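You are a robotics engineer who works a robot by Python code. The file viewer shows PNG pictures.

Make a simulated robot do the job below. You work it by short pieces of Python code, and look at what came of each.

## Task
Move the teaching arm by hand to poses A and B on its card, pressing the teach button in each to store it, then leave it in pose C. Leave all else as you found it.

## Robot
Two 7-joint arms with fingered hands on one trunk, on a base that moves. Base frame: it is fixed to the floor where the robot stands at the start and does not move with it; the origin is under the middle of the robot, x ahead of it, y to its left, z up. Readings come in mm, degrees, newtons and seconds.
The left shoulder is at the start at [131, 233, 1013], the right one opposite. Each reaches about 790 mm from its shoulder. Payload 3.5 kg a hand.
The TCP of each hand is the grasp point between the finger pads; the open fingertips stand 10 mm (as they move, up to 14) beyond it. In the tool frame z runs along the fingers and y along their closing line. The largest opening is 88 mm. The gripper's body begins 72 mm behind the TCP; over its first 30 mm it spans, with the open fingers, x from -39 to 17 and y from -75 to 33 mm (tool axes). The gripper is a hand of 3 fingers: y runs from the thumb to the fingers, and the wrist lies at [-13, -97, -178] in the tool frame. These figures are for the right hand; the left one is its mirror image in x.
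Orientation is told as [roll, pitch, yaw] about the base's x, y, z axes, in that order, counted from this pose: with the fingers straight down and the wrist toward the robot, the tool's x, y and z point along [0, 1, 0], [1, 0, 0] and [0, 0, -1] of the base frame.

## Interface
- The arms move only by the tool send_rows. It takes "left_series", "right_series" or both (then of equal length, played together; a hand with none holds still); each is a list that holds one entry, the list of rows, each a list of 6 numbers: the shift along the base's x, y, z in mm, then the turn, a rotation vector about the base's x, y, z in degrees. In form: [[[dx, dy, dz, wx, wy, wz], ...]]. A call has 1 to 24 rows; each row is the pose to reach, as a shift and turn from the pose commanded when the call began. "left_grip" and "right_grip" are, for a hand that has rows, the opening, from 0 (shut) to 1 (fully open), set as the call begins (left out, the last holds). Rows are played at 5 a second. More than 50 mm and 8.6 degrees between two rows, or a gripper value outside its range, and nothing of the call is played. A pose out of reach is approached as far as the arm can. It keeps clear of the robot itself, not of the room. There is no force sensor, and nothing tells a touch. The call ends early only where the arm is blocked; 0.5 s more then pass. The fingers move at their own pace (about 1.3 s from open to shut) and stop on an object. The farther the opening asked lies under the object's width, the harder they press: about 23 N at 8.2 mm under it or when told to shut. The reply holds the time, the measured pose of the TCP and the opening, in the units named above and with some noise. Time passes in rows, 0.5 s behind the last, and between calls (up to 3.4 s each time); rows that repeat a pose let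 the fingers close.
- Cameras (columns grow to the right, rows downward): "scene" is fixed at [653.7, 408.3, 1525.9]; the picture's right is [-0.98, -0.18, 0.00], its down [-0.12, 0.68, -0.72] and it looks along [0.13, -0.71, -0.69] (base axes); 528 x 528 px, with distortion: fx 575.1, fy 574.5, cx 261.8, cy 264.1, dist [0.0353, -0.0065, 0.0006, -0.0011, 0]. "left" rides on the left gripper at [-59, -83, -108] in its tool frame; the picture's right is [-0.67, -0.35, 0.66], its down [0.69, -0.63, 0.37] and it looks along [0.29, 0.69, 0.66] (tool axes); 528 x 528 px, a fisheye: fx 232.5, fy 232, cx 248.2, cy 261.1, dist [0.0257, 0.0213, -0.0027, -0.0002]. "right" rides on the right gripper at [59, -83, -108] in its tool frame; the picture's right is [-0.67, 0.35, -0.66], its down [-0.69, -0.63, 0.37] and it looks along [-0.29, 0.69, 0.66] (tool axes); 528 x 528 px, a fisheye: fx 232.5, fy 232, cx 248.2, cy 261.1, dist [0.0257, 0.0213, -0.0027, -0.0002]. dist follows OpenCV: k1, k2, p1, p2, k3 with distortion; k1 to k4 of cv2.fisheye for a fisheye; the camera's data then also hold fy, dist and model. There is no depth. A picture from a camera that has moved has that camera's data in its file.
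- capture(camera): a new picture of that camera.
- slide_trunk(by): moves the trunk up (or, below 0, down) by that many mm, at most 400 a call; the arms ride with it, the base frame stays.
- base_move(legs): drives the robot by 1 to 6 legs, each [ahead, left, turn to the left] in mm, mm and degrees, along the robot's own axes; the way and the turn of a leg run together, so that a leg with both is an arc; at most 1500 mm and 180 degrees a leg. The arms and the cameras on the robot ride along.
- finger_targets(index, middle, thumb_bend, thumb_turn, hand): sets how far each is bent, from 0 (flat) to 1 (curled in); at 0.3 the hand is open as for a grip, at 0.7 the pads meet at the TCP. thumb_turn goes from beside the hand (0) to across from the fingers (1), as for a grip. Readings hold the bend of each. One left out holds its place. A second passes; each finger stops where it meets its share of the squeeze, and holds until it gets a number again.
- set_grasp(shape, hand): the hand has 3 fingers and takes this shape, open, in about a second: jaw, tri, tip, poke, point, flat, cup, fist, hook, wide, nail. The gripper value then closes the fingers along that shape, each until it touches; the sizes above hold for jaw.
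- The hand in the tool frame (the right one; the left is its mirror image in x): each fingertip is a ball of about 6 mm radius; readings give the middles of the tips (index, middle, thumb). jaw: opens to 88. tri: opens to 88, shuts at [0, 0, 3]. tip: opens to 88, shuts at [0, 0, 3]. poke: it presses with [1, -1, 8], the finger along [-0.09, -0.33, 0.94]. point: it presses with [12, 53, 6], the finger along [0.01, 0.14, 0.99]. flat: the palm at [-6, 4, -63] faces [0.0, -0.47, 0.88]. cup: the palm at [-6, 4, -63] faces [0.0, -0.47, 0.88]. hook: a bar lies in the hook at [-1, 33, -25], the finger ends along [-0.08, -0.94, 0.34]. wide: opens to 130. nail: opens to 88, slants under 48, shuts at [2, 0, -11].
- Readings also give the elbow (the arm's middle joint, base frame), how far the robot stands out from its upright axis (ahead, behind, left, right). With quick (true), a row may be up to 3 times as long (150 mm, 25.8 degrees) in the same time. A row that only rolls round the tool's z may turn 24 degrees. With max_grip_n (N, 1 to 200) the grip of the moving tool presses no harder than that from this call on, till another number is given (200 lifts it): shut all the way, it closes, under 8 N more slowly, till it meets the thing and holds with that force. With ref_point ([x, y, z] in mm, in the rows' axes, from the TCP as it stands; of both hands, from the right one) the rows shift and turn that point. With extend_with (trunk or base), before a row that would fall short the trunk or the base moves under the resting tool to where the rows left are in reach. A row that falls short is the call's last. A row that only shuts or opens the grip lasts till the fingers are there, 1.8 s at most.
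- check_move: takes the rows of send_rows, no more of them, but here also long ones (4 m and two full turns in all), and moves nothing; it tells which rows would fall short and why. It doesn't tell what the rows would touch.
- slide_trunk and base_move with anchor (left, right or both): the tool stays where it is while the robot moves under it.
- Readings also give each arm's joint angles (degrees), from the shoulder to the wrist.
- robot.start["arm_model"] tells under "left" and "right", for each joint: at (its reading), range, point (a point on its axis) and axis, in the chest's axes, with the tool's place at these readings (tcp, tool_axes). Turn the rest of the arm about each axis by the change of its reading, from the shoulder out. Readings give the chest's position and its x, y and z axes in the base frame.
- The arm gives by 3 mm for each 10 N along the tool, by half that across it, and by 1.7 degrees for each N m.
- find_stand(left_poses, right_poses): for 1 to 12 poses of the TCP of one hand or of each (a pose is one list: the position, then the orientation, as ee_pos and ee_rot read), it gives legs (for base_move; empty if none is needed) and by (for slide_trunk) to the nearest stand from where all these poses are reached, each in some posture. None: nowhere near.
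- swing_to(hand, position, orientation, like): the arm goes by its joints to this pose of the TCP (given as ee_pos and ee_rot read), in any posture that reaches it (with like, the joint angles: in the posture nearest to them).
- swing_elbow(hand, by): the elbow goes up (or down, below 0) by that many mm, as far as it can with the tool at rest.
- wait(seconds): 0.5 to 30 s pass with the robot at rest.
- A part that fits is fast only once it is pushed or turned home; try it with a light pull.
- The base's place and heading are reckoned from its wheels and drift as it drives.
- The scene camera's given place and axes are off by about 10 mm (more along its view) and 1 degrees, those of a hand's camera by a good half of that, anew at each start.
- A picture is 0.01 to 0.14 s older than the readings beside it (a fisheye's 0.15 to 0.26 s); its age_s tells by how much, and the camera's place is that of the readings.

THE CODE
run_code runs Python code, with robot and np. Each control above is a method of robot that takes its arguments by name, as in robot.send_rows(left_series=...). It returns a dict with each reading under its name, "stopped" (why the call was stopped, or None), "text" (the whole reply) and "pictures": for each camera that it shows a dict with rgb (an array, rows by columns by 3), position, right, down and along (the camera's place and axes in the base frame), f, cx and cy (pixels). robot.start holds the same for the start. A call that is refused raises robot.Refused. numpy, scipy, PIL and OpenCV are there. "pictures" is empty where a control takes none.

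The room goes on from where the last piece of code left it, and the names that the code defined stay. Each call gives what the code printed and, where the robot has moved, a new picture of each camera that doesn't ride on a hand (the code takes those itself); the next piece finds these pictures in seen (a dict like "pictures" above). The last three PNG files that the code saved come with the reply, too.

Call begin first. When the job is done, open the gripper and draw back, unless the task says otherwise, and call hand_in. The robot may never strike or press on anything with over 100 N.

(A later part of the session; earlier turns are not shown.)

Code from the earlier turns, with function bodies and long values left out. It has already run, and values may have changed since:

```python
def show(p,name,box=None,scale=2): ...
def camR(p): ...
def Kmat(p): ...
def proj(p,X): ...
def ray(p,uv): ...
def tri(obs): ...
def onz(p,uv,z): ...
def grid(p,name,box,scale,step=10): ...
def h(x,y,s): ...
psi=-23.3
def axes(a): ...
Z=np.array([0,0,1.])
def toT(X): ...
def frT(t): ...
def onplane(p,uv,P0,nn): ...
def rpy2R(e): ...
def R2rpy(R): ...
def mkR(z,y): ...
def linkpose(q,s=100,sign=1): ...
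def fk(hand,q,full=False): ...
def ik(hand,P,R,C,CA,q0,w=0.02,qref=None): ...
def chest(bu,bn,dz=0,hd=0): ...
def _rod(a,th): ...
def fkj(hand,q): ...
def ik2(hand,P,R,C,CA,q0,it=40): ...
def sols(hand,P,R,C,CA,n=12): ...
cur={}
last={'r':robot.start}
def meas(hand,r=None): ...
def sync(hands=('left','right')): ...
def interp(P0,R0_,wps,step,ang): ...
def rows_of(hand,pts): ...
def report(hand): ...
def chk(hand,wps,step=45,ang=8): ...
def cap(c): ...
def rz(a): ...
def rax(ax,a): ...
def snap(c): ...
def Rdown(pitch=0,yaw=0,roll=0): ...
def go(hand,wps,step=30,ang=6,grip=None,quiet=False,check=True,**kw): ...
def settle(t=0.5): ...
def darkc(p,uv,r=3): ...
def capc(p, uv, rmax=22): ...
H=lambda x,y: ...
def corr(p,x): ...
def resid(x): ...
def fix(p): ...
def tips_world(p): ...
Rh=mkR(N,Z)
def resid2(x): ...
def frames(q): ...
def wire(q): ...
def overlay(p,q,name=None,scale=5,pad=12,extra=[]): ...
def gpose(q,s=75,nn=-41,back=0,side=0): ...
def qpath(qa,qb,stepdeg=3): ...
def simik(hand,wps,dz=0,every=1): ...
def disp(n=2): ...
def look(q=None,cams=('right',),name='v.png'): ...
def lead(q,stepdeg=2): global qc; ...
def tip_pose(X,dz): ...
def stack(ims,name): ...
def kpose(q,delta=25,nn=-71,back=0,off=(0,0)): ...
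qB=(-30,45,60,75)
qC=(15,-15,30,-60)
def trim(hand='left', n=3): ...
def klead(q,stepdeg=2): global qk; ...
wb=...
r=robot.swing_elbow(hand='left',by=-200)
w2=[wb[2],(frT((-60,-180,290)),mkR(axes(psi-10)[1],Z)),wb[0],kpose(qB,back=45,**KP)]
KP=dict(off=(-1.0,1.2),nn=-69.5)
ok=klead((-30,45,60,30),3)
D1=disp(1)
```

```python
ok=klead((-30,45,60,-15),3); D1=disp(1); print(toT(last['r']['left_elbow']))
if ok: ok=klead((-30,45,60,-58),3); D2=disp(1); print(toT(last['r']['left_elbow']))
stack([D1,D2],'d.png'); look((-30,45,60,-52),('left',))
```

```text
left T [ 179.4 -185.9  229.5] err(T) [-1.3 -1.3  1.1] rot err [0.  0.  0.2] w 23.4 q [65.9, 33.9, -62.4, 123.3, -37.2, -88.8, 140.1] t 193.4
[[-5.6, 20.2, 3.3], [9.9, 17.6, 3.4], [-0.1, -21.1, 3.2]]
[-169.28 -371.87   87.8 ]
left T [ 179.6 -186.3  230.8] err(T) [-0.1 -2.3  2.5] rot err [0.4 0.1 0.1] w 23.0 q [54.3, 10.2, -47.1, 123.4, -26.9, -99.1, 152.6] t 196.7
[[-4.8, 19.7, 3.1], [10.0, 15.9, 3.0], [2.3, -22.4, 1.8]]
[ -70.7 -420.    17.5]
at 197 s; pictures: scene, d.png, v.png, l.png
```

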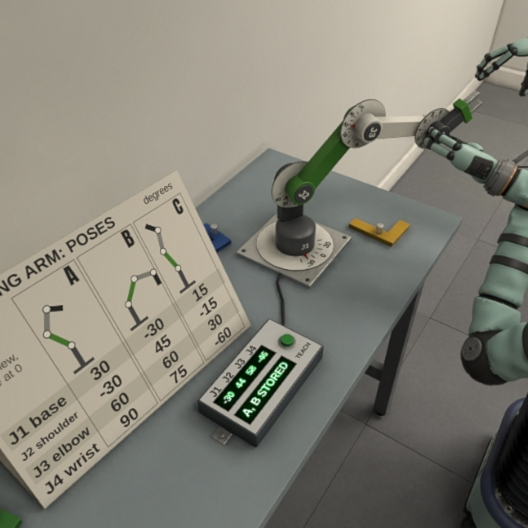

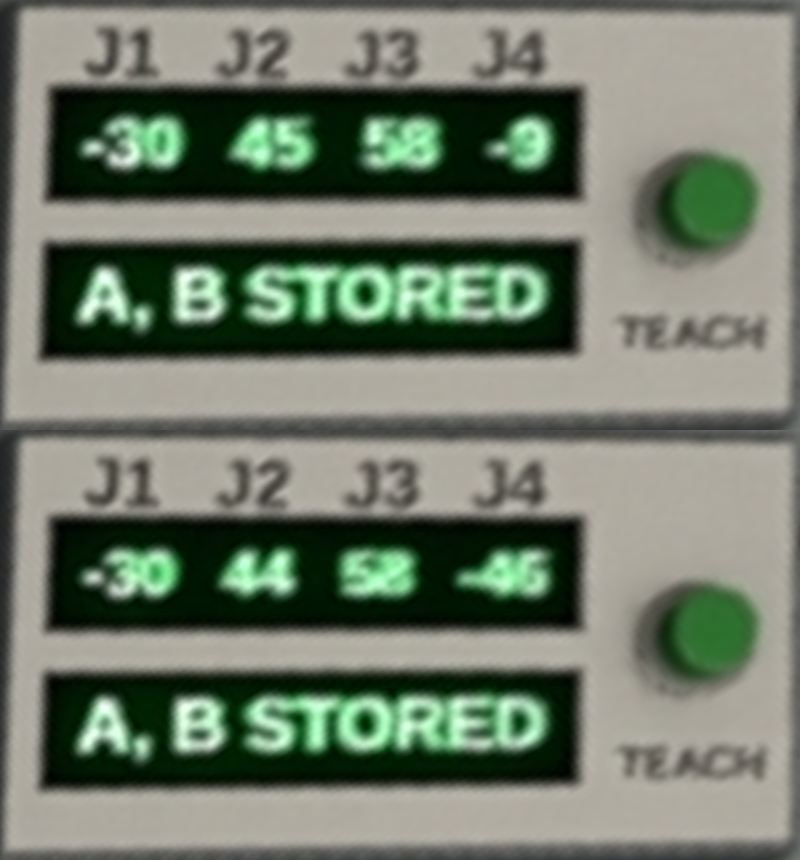

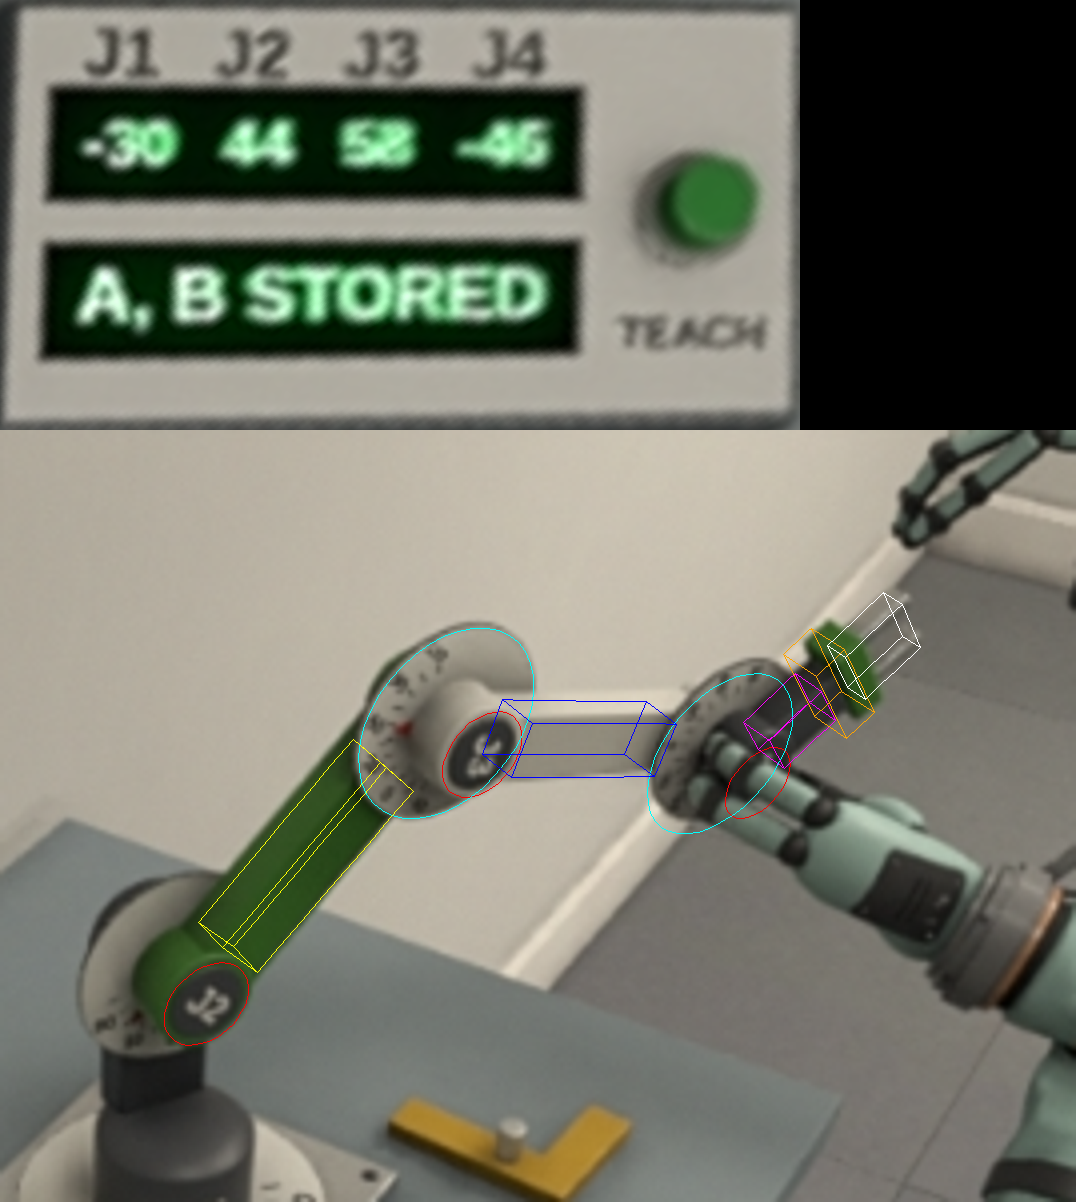

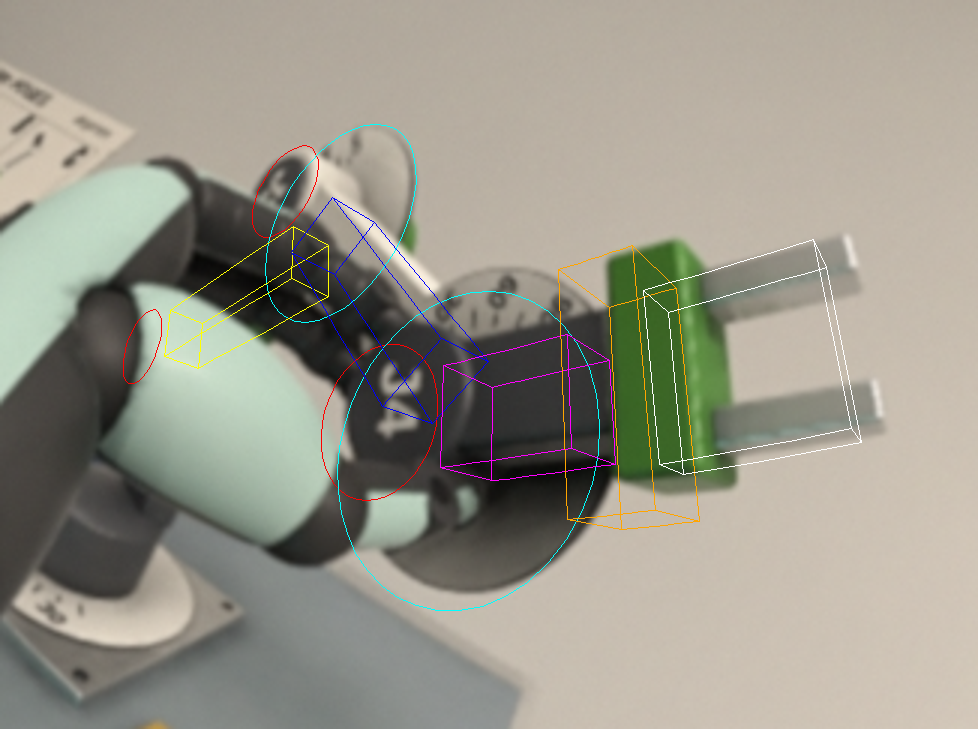

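```python
go('left',[cur['left']]*2,grip=0.66); D0=disp(1)
trim(n=1)
qn=(-30,44.4,58,-46)
KP=dict(off=(-1.0,1.2),nn=-69.5,delta=10)
go('left',[kpose(qn,**KP)],step=3,ang=4); settle()
D0.save('d.png'); look(qn,('left',))
```

```text
left T [ 179.4 -184.4  230.4] err(T) [-0.3 -0.4  2.1] rot err [0.2 0.2 0.1] w 57.8 q [54.3, 10.1, -47.0, 123.2, -27.0, -99.1, 152.6] t 198.4
left T [ 178.4 -183.8  234.6] err(T) [-2.1  0.7 -1.2] rot err [-0.3 -0.1 -0.1] w 58.5 q [61.0, 24.0, -55.5, 122.9, -32.5, -93.8, 146.2] t 200.6
at 201 s; pictures: scene, d.png, v.png, l.png
```

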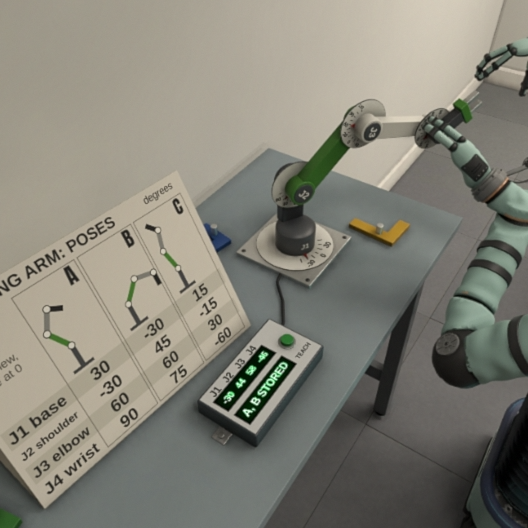

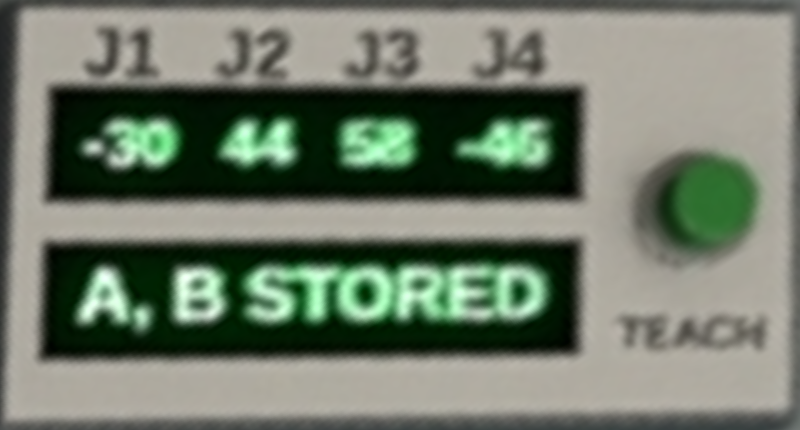

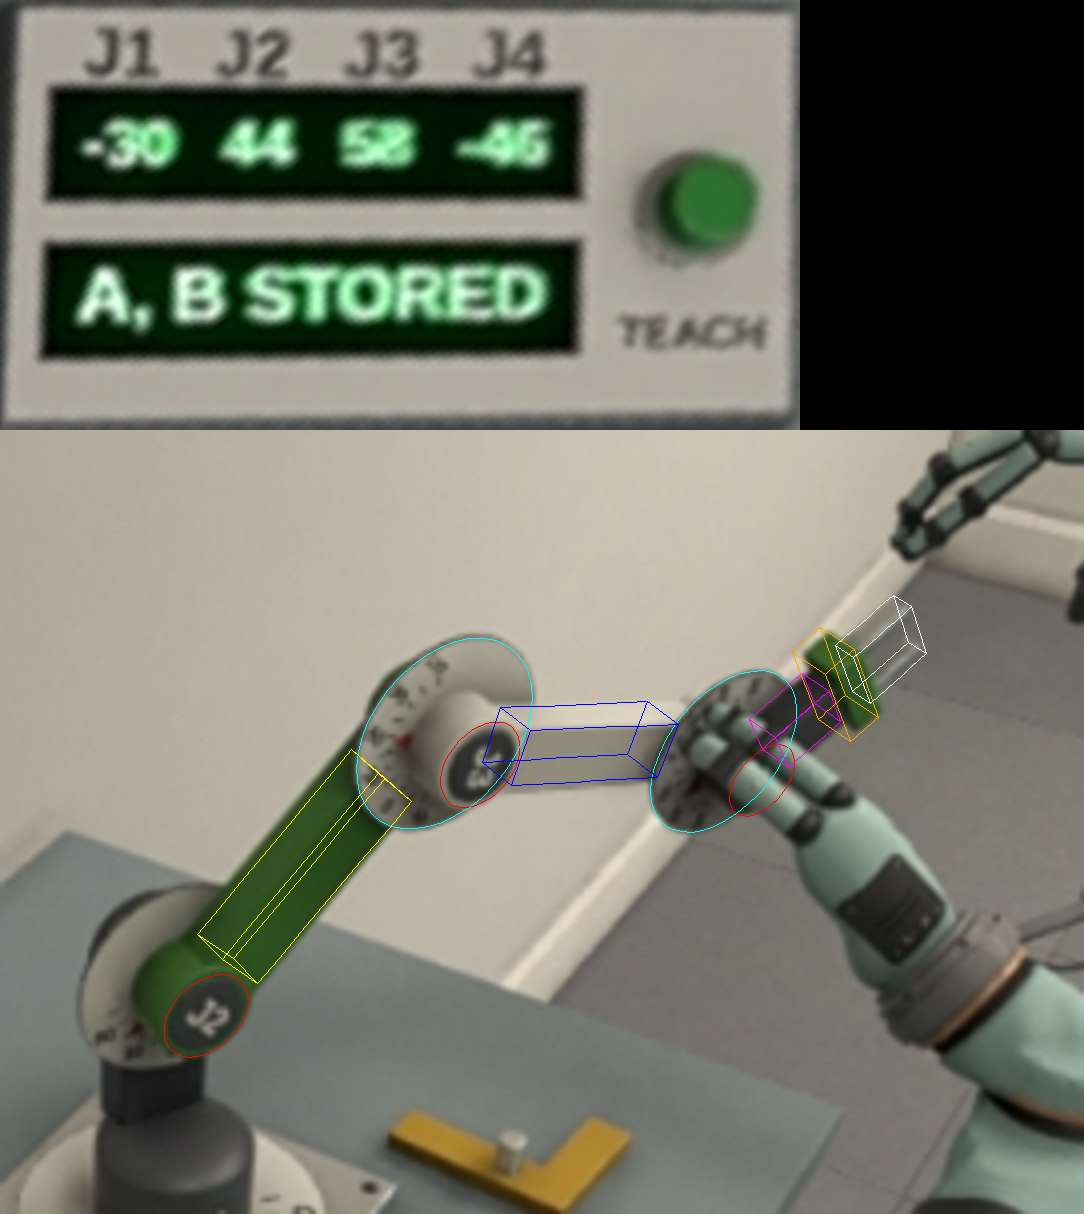

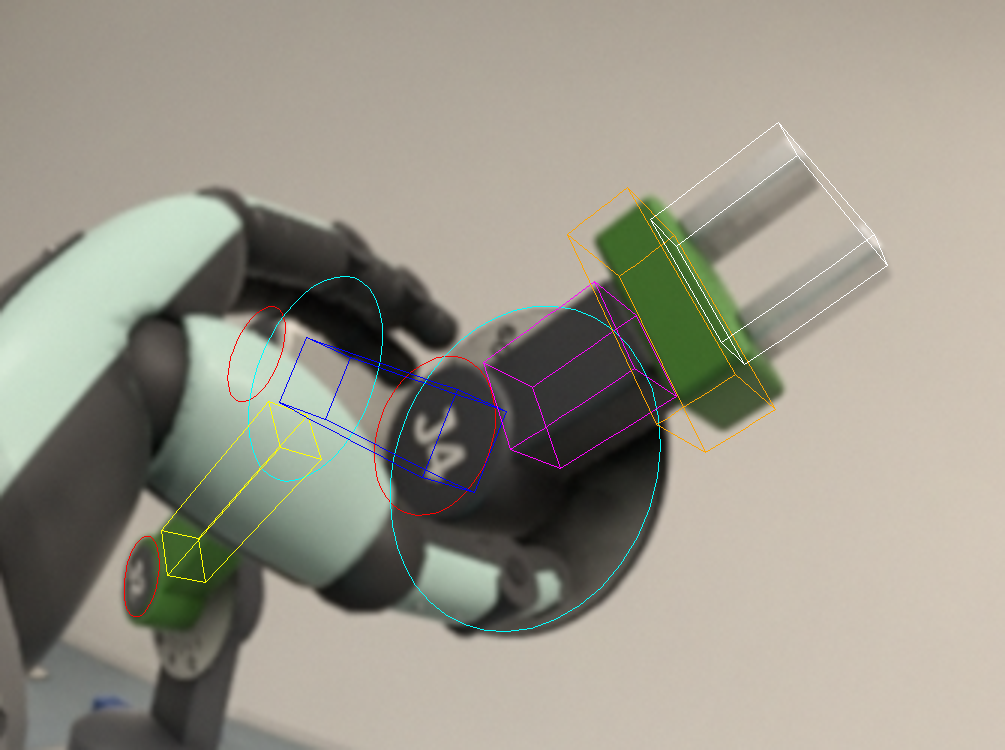

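```python
KP=dict(off=(-1.0,0.2),nn=-69,delta=10); trim(n=1)
go('left',[kpose(qn,**KP)],grip=0.46)
go('left',[cur['left']]*3,grip=0.0); print(last['r']['left_fingertips']); D1=disp(1)
qk=np.array(qn,float)
ok=klead((-30,44.4,58,-59),1.5); D2=disp(2)
stack([D1,D2],'d.png')
```

```text
left T [ 182.6 -185.   235. ] err(T) [ 1.3 -0.7 -0.1] rot err [ 0.3 -0.1  0.1] w 47.1 q [61.2, 23.5, -55.6, 123.0, -32.0, -94.0, 145.3] t 202.3
left T [ 182.8 -185.1  234.8] err(T) [ 1.5 -0.7 -0.3] rot err [0.2 0.  0.1] w 24.6 q [61.2, 23.5, -55.6, 123.0, -32.0, -94.0, 145.3] t 204.2
[[-6.5, 17.6, 3.2], [10.6, 18.4, 2.8], [0.0, -21.6, 2.1]]
left T [ 181.2 -185.2  236.2] err(T) [-0.  -0.9  1. ] rot err [ 0.2  0.  -0.3] w 22.4 q [57.6, 16.4, -50.8, 123.3, -29.0, -96.7, 148.8] t 206.4
[[-6.5, 17.6, 3.2], [10.6, 18.4, 2.8], [0.9, -23.0, 3.7]]
at 207 s; pictures: scene, d.png
```

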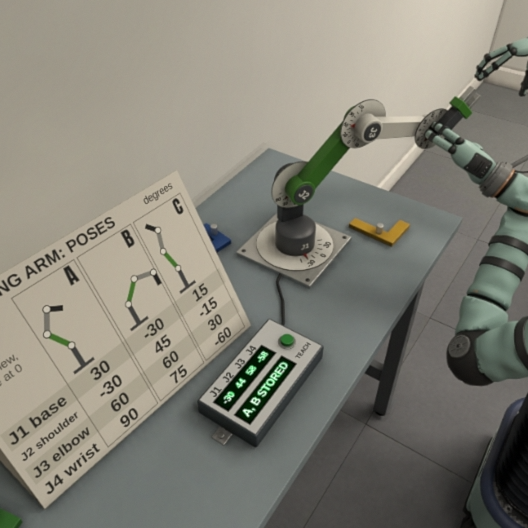

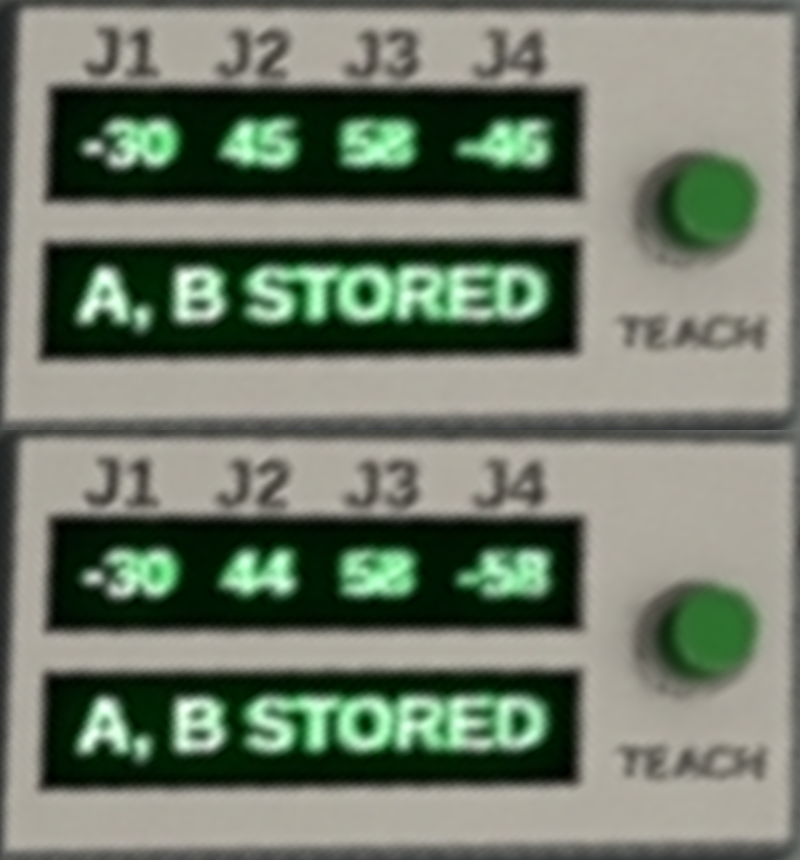

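```python
ok=klead((-30,44.4,58,-61.1),1); disp(4).save('d.png')
```

```text
left T [ 181.3 -185.   236.2] err(T) [ 0.1 -0.7  1. ] rot err [ 0.2 -0.1 -0.3] w 22.7 q [57.1, 15.2, -50.0, 123.2, -28.8, -96.8, 149.4] t 207.6
[[-6.5, 17.6, 3.2], [10.6, 18.4, 2.8], [0.9, -23.0, 3.7]]
at 208 s; pictures: scene, d.png
```

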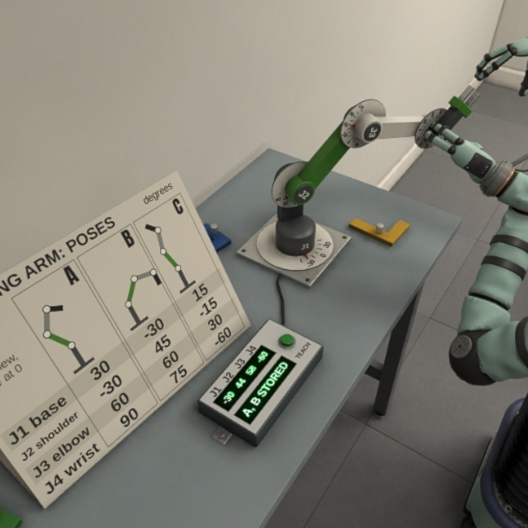

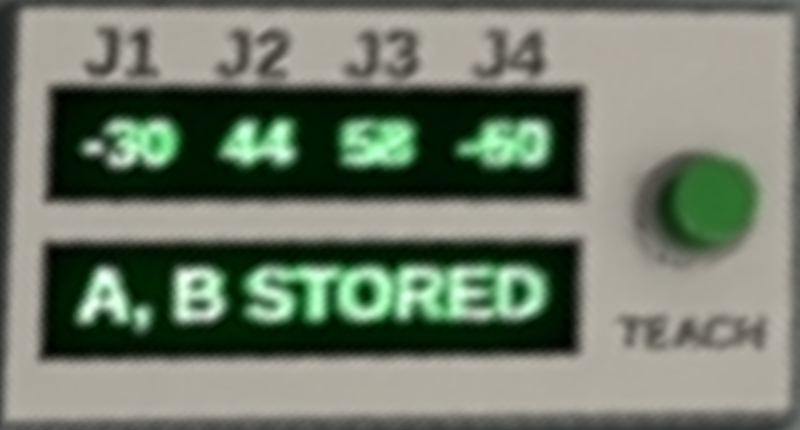

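```python
go('left',[cur['left']]*2,grip=0.64)
go('left',[kpose(qk,back=45,**KP)],step=10); disp(3).save('d.png')
qn=(-30,44.4,58)
go('left',[gpose(qn,back=80)],step=15,ang=7); trim(n=1)
seq=[qn,(15,35,55),(15,0,32),(15,-15,30)]
wps=[gpose(qn,nn=-40)]+[gpose(q,nn=-40) for qa,qb in zip(seq,seq[1:]) for q in qpath(qa,qb,12)]+[gpose(seq[-1],back=100)]
simik('left',wps,every=2); chk('left',wps)
go('left',[gpose(qn,nn=-40,back=25)],step=12); trim(n=1)
go('left',[gpose(qn,nn=-40,side=-0.5)],step=8); settle(); look(qn+(-60,),('left',))
```

```text
left T [ 180.8 -184.8  236.7] err(T) [-0.4 -0.6  1.5] rot err [ 0.2 -0.2 -0.3] w 55.5 q [57.1, 15.2, -50.0, 123.2, -28.7, -96.9, 149.4] t 209.1
left T [ 160.9 -225.4  236. ] err(T) [ 2.3 -2.2  0.8] rot err [ 0.2 -0.1 -0.3] w 55.7 q [53.0, 17.0, -52.5, 132.5, -29.4, -101.3, 147.0] t 210.4
left T [ 100.5 -198.6  249.1] err(T) [ 0.6 -1.2  0.9] rot err [0.1 0.3 0. ] w 55.6 q [73.8, 67.5, -70.7, 133.6, -49.6, -70.3, 131.7] t 212.9
[ 140. -127.  248.] [ 78.  56. -69. 115. -54. -63. 135.] err 0.0 marg 29 elbow [-247. -365.  188.]
[170. -63. 265.] [ 79.  34. -61. 100. -38. -77. 115.] err 0.0 marg 44 elbow [-148. -332.  145.]
[171.   5. 281.] [ 86.  14. -53.  70. -39. -90. 116.] err 0.0 marg 37 elbow [ -39. -320.  150.]
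[132.  -6. 329.] [ 85.  11. -41.  72. -40. -98. 130.] err 0.0 marg 34 elbow [ -25. -323.  150.]
[ 79. -20. 363.] [  84.    7.  -28.   77.  -40. -104.  140.] err 0.0 marg 30 elbow [ -14. -327.  145.]
[ 19. -36. 377.] [  82.    4.  -15.   85.  -40. -105.  146.] err 0.0 marg 26 elbow [  -6. -334.  133.]
[  15. -142.  377.] [  74.   -3.  -17.  109.  -42. -117.  141.] err 0.0 marg 20 elbow [  18. -364.   96.]
every row is in reach
left fingertips at the last pose, as now bent (base frame): [[612.0, -383.0, 1132.0], [612.0, -379.0, 1118.0], [601.0, -448.0, 1110.0]]
left T [ 128.1 -148.3  248. ] err(T) [ 0.2  0.6 -0.2] rot err [-0.1 -0.3 -0. ] w 55.6 q [78.0, 59.7, -70.8, 121.4, -51.3, -66.4, 133.8] t 215.0
left T [ 140.  -126.7  247.5] err(T) [-0.3  0.5 -0.2] rot err [-0.2  0.3  0.1] w 55.6 q [80.4, 56.4, -71.7, 116.1, -51.2, -65.4, 135.3] t 216.8
at 217 s; pictures: scene, d.png, v.png, l.png
```

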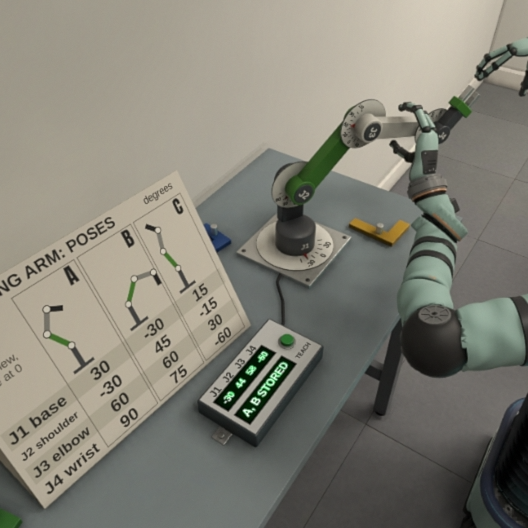

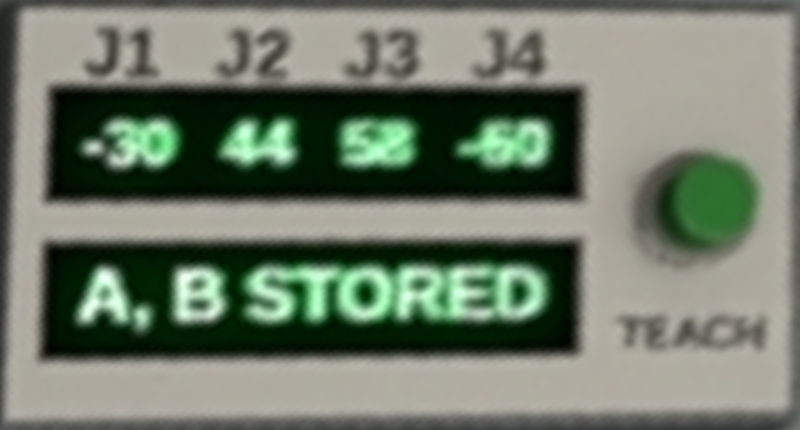

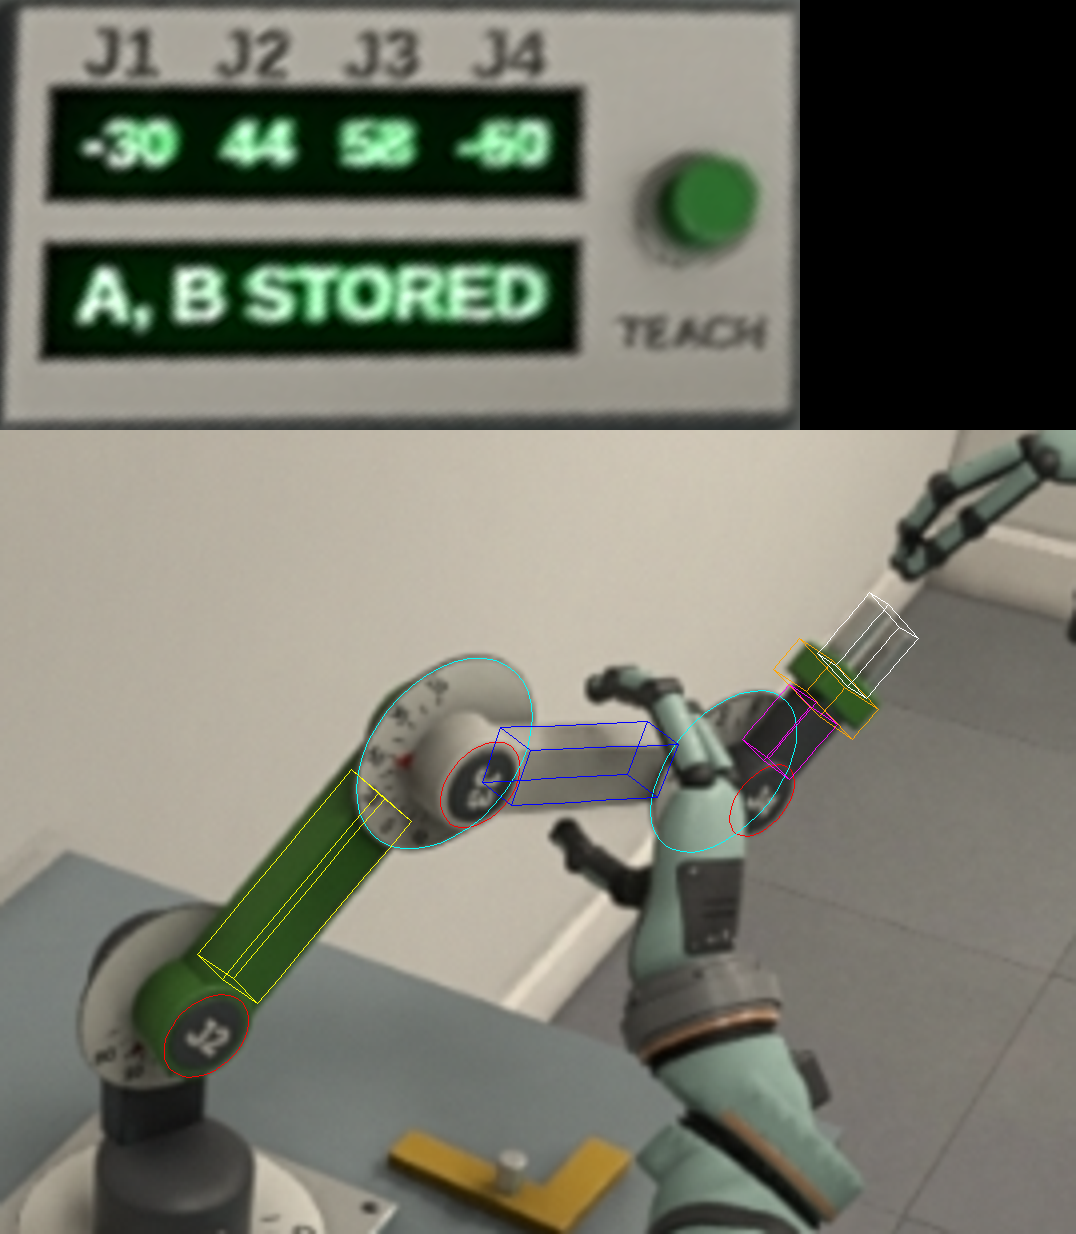

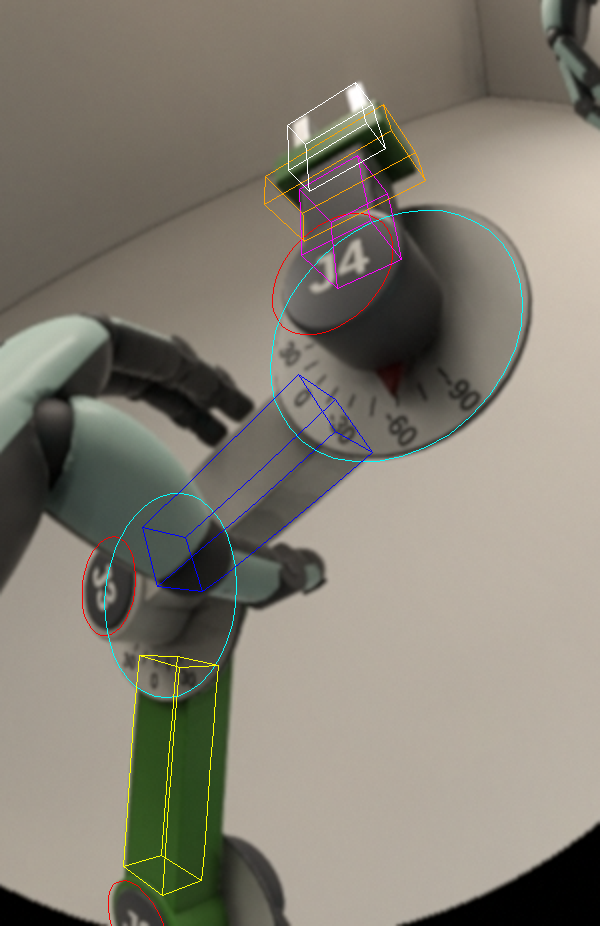

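```python
GP=dict(s=75,nn=-39,side=-0.5); qc=np.array(qn,float)
go('left',[gpose(qn,**GP)],grip=0.38)
go('left',[cur['left']]*3,grip=0.0); print(last['r']['left_fingertips'])
ok=lead((-10,38,55),2); D1=disp(1)
if ok: ok=lead((15,30,50),2)
D1.save('d.png'); look((15,30,50,-60),('left',))
```

```text
left T [ 141.5 -125.5  247.7] err(T) [ 0.7  0.8 -0. ] rot err [-0.2  0.2  0.1] w 42.5 q [80.5, 56.3, -71.6, 115.7, -51.3, -65.2, 135.5] t 217.9
left T [ 141.8 -125.6  247.2] err(T) [ 1.   0.8 -0.5] rot err [-0.1  0.3  0.1] w 21.1 q [80.5, 56.3, -71.7, 115.8, -51.3, -65.2, 135.4] t 219.3
[[-4.0, 14.4, 2.1], [9.1, 15.9, 2.3], [0.0, -20.2, 2.0]]
left T [165.3 -67.8 270.4] err(T) [ 1.4  0.7 -1.3] rot err [-0.   0.4 -0.3] w 19.1 q [81.7, 37.3, -62.8, 103.8, -33.4, -80.7, 119.6] t 221.8
[[-6.0, 14.3, 3.3], [8.4, 15.1, 3.2], [-1.0, -21.8, 3.3]]
left T [158.2   2.5 301.6] err(T) [-0.5  0.3  0.5] rot err [ 0.1 -0.  -0.1] w 19.0 q [87.5, 14.6, -51.6, 71.5, -34.7, -97.0, 123.8] t 224.7
[[-5.0, 13.9, 3.1], [8.4, 15.1, 3.2], [-1.0, -21.8, 3.3]]
at 225 s; pictures: scene, d.png, v.png, l.png
```

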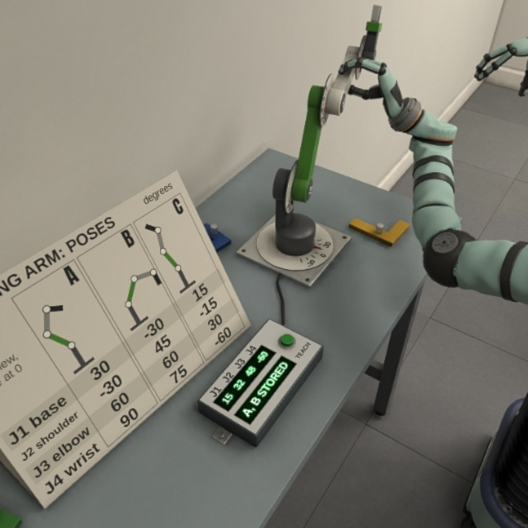

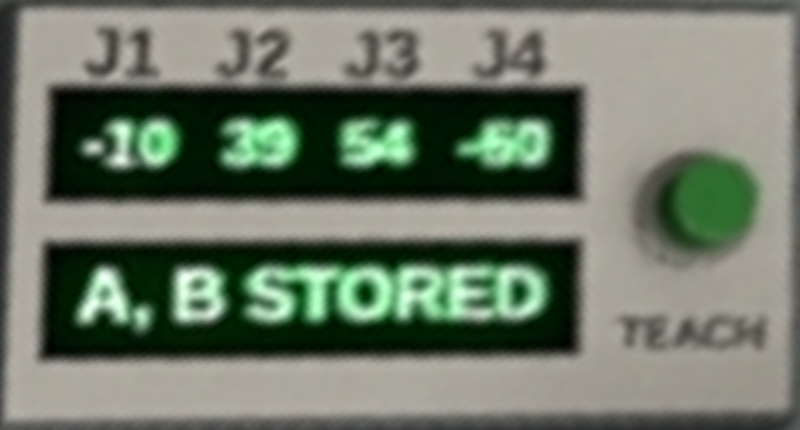

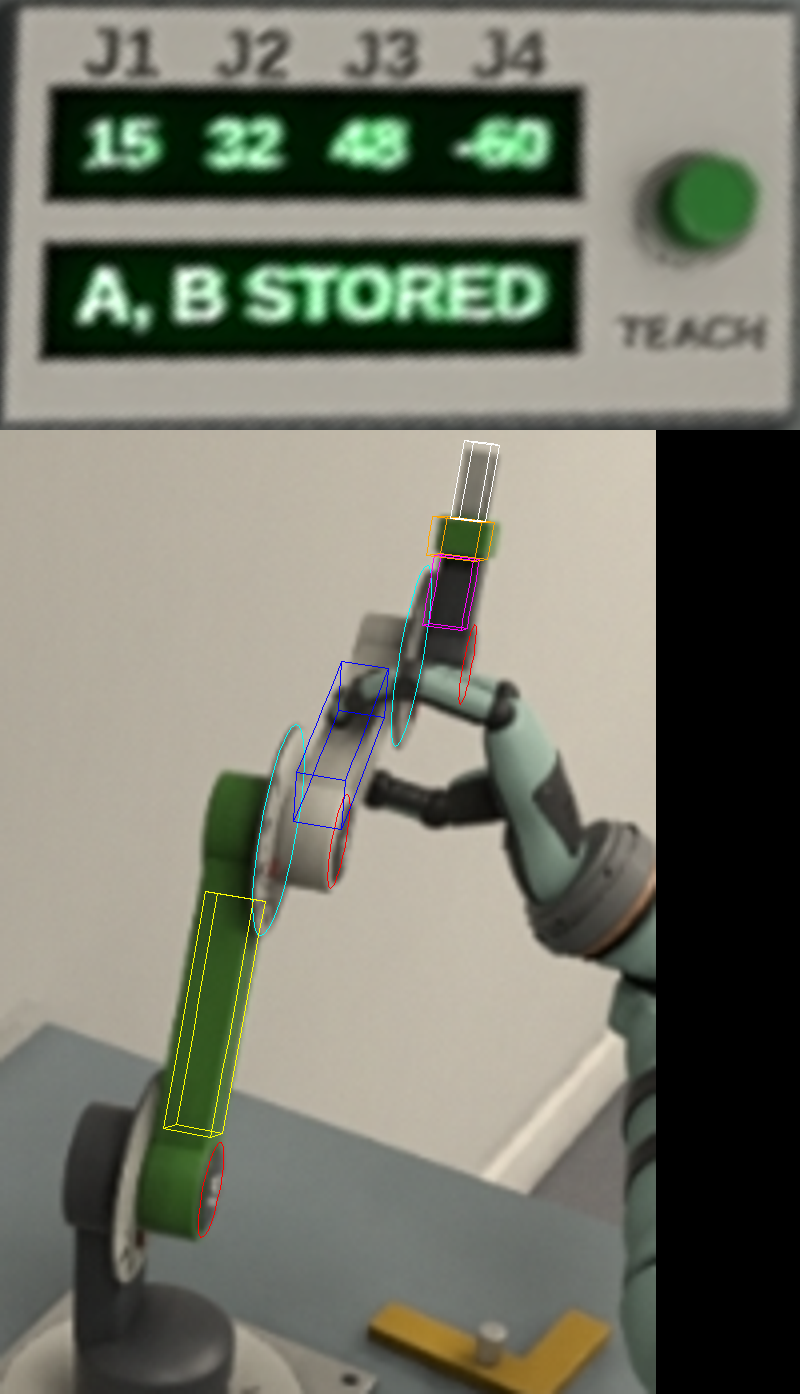

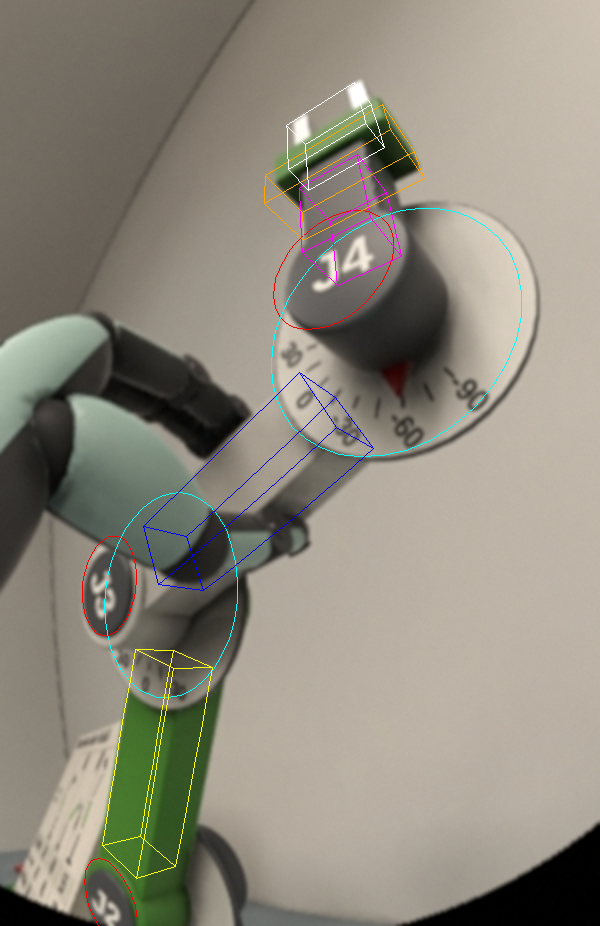

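```python
ok=lead((15,10,42),2); D1=disp(1)
if ok: ok=lead((15,-8,37),2)
D1.save('d.png'); look((15,-6,34,-60),('left',))
```

```text
left T [ 95.3 -15.  354.7] err(T) [0.9 0.1 1.4] rot err [-0.2  0.2 -0. ] w 19.2 q [85.1, 12.0, -34.9, 78.5, -35.0, -104.7, 137.0] t 227.9
[[-2.9, 13.9, 3.1], [8.4, 15.1, 3.2], [-1.0, -21.8, 3.3]]
left T [ 26.4 -34.8 375.4] err(T) [ 2.3 -0.9  1.6] rot err [-0.3 -0.   0.2] w 18.8 q [82.5, 10.1, -21.9, 86.7, -32.7, -110.2, 146.8] t 230.8
[[-2.9, 15.6, 3.9], [8.4, 15.1, 3.2], [0.7, -21.1, 1.9]]
at 231 s; pictures: scene, d.png, v.png, l.png
```

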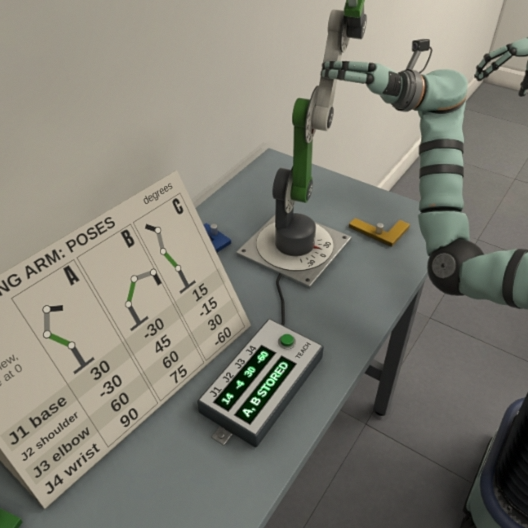

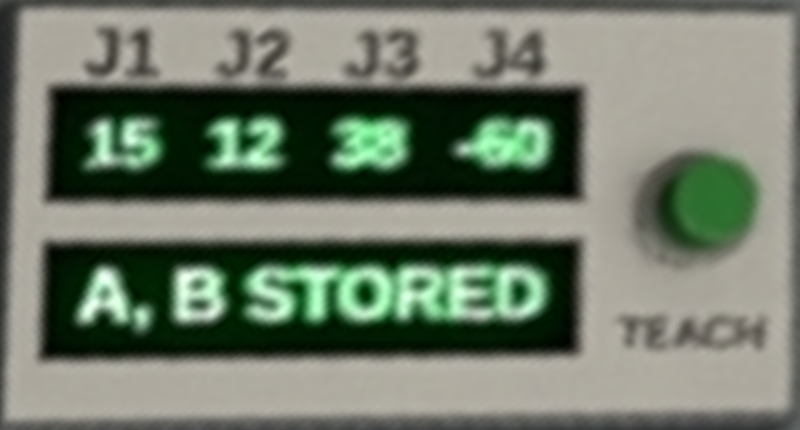

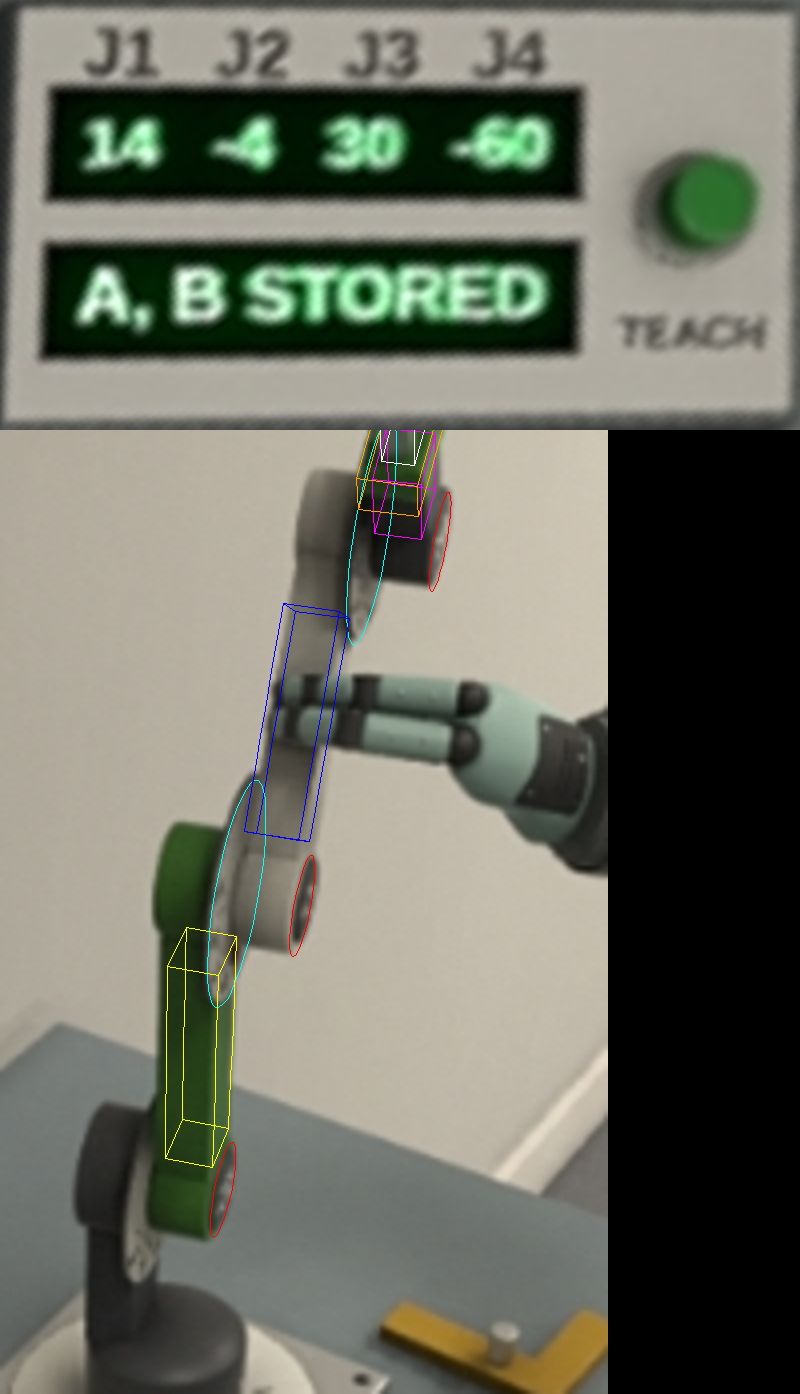

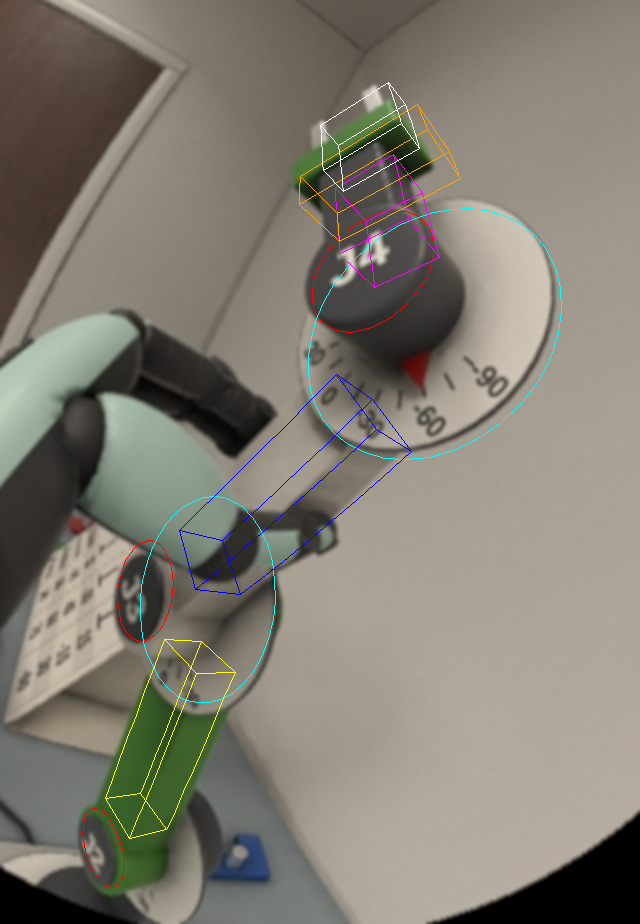

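```python
ok=lead((16,-15,39),1); D1=disp(2); D1.save('d.png')
```

```text
left T [  2.4 -39.4 373.8] err(T) [1.7 0.9 0.9] rot err [-0.3  0.  -0.1] w 18.8 q [80.9, 10.0, -18.1, 89.8, -32.7, -110.5, 147.9] t 232.6
[[-4.4, 15.4, 3.0], [8.9, 15.8, 3.7], [-1.8, -21.4, 1.9]]
at 233 s; pictures: scene, d.png
```

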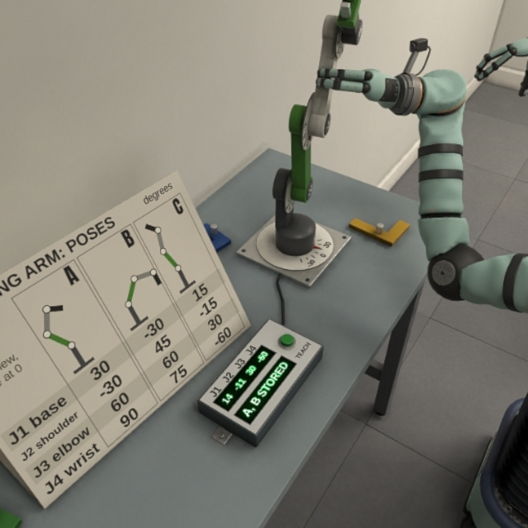

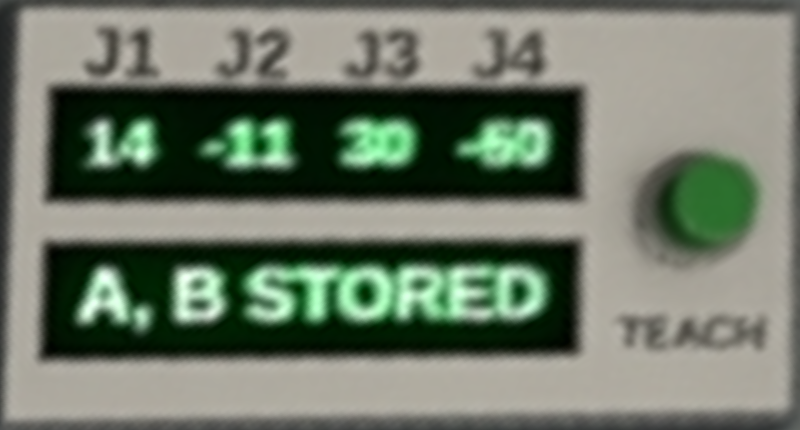

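```python
ok=lead((19,-19.4,39),1); D1=disp(3); D1.save('d.png')
```

```text
left T [-13.5 -44.8 373.6] err(T) [-0.1  1.1  2.2] rot err [-0.4 -0.2 -0.2] w 18.8 q [81.4, 8.8, -15.9, 89.1, -33.4, -113.9, 151.6] t 234.0
[[-3.3, 16.1, 4.1], [9.9, 15.8, 3.5], [0.2, -20.1, 2.4]]
at 234 s; pictures: scene, d.png
```

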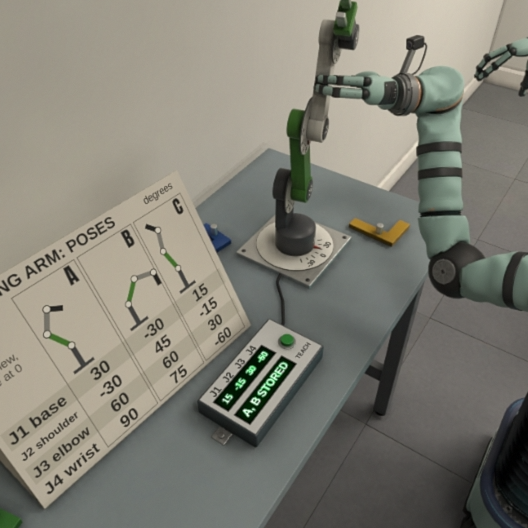

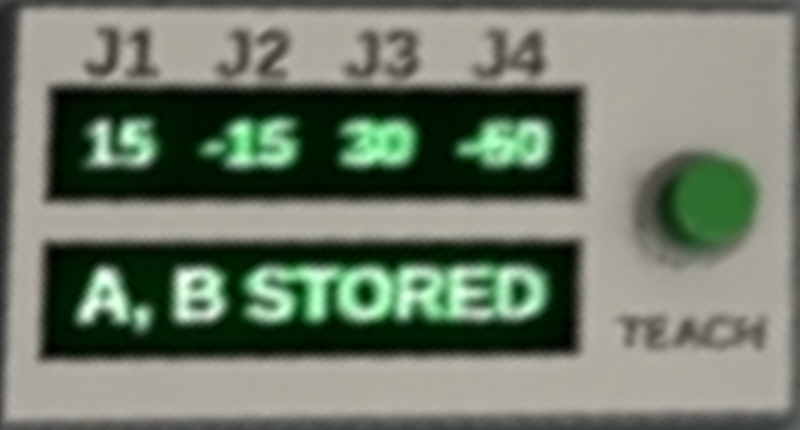

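```python
go('left',[cur['left']]*2,grip=0.62); D1=disp(2)
P,R=cur['left']
go('left',[(P-R[:,2]*130,R)],step=15); settle(); D2=disp(3); stack([D1,D2],'d.png')
p=snap('left'); overlay(p,qC,'l.png',pad=40)
w3=[(frT((-80,-200,330)),Rh),(frT((-220,-190,310)),Rh),(frT((-300,-200,220)),Rdown(20)),(frT((-340,-200,150)),Rdown(5,-10))]
chk('left',w3)
```

```text
left T [-13.  -47.1 372.1] err(T) [ 0.3 -1.2  0.7] rot err [ 0.1 -0.2  0.1] w 54.8 q [81.1, 8.8, -16.2, 89.2, -33.6, -113.9, 151.5] t 235.6
left T [  29.7 -171.7  370.1] err(T) [ 0.7 -3.  -1.3] rot err [ 0.2 -0.2  0. ] w 54.8 q [74.4, 0.2, -24.7, 111.2, -39.4, -127.7, 142.0] t 237.9
left hand would fall short: row 1 (row 1: joint 4 at its end (1 is at the shoulder); short by 10.0 mm and 5.0 degrees; another posture of the arm reaches the last pose; with extend_with the robot looks for a place from which the rows are in reach)
left fingertips at the last pose, as now bent (base frame): [[715.0, -87.0, 891.0], [723.0, -75.0, 892.0], [662.0, -46.0, 887.0]]
at 238 s; pictures: scene, d.png, l.png
```

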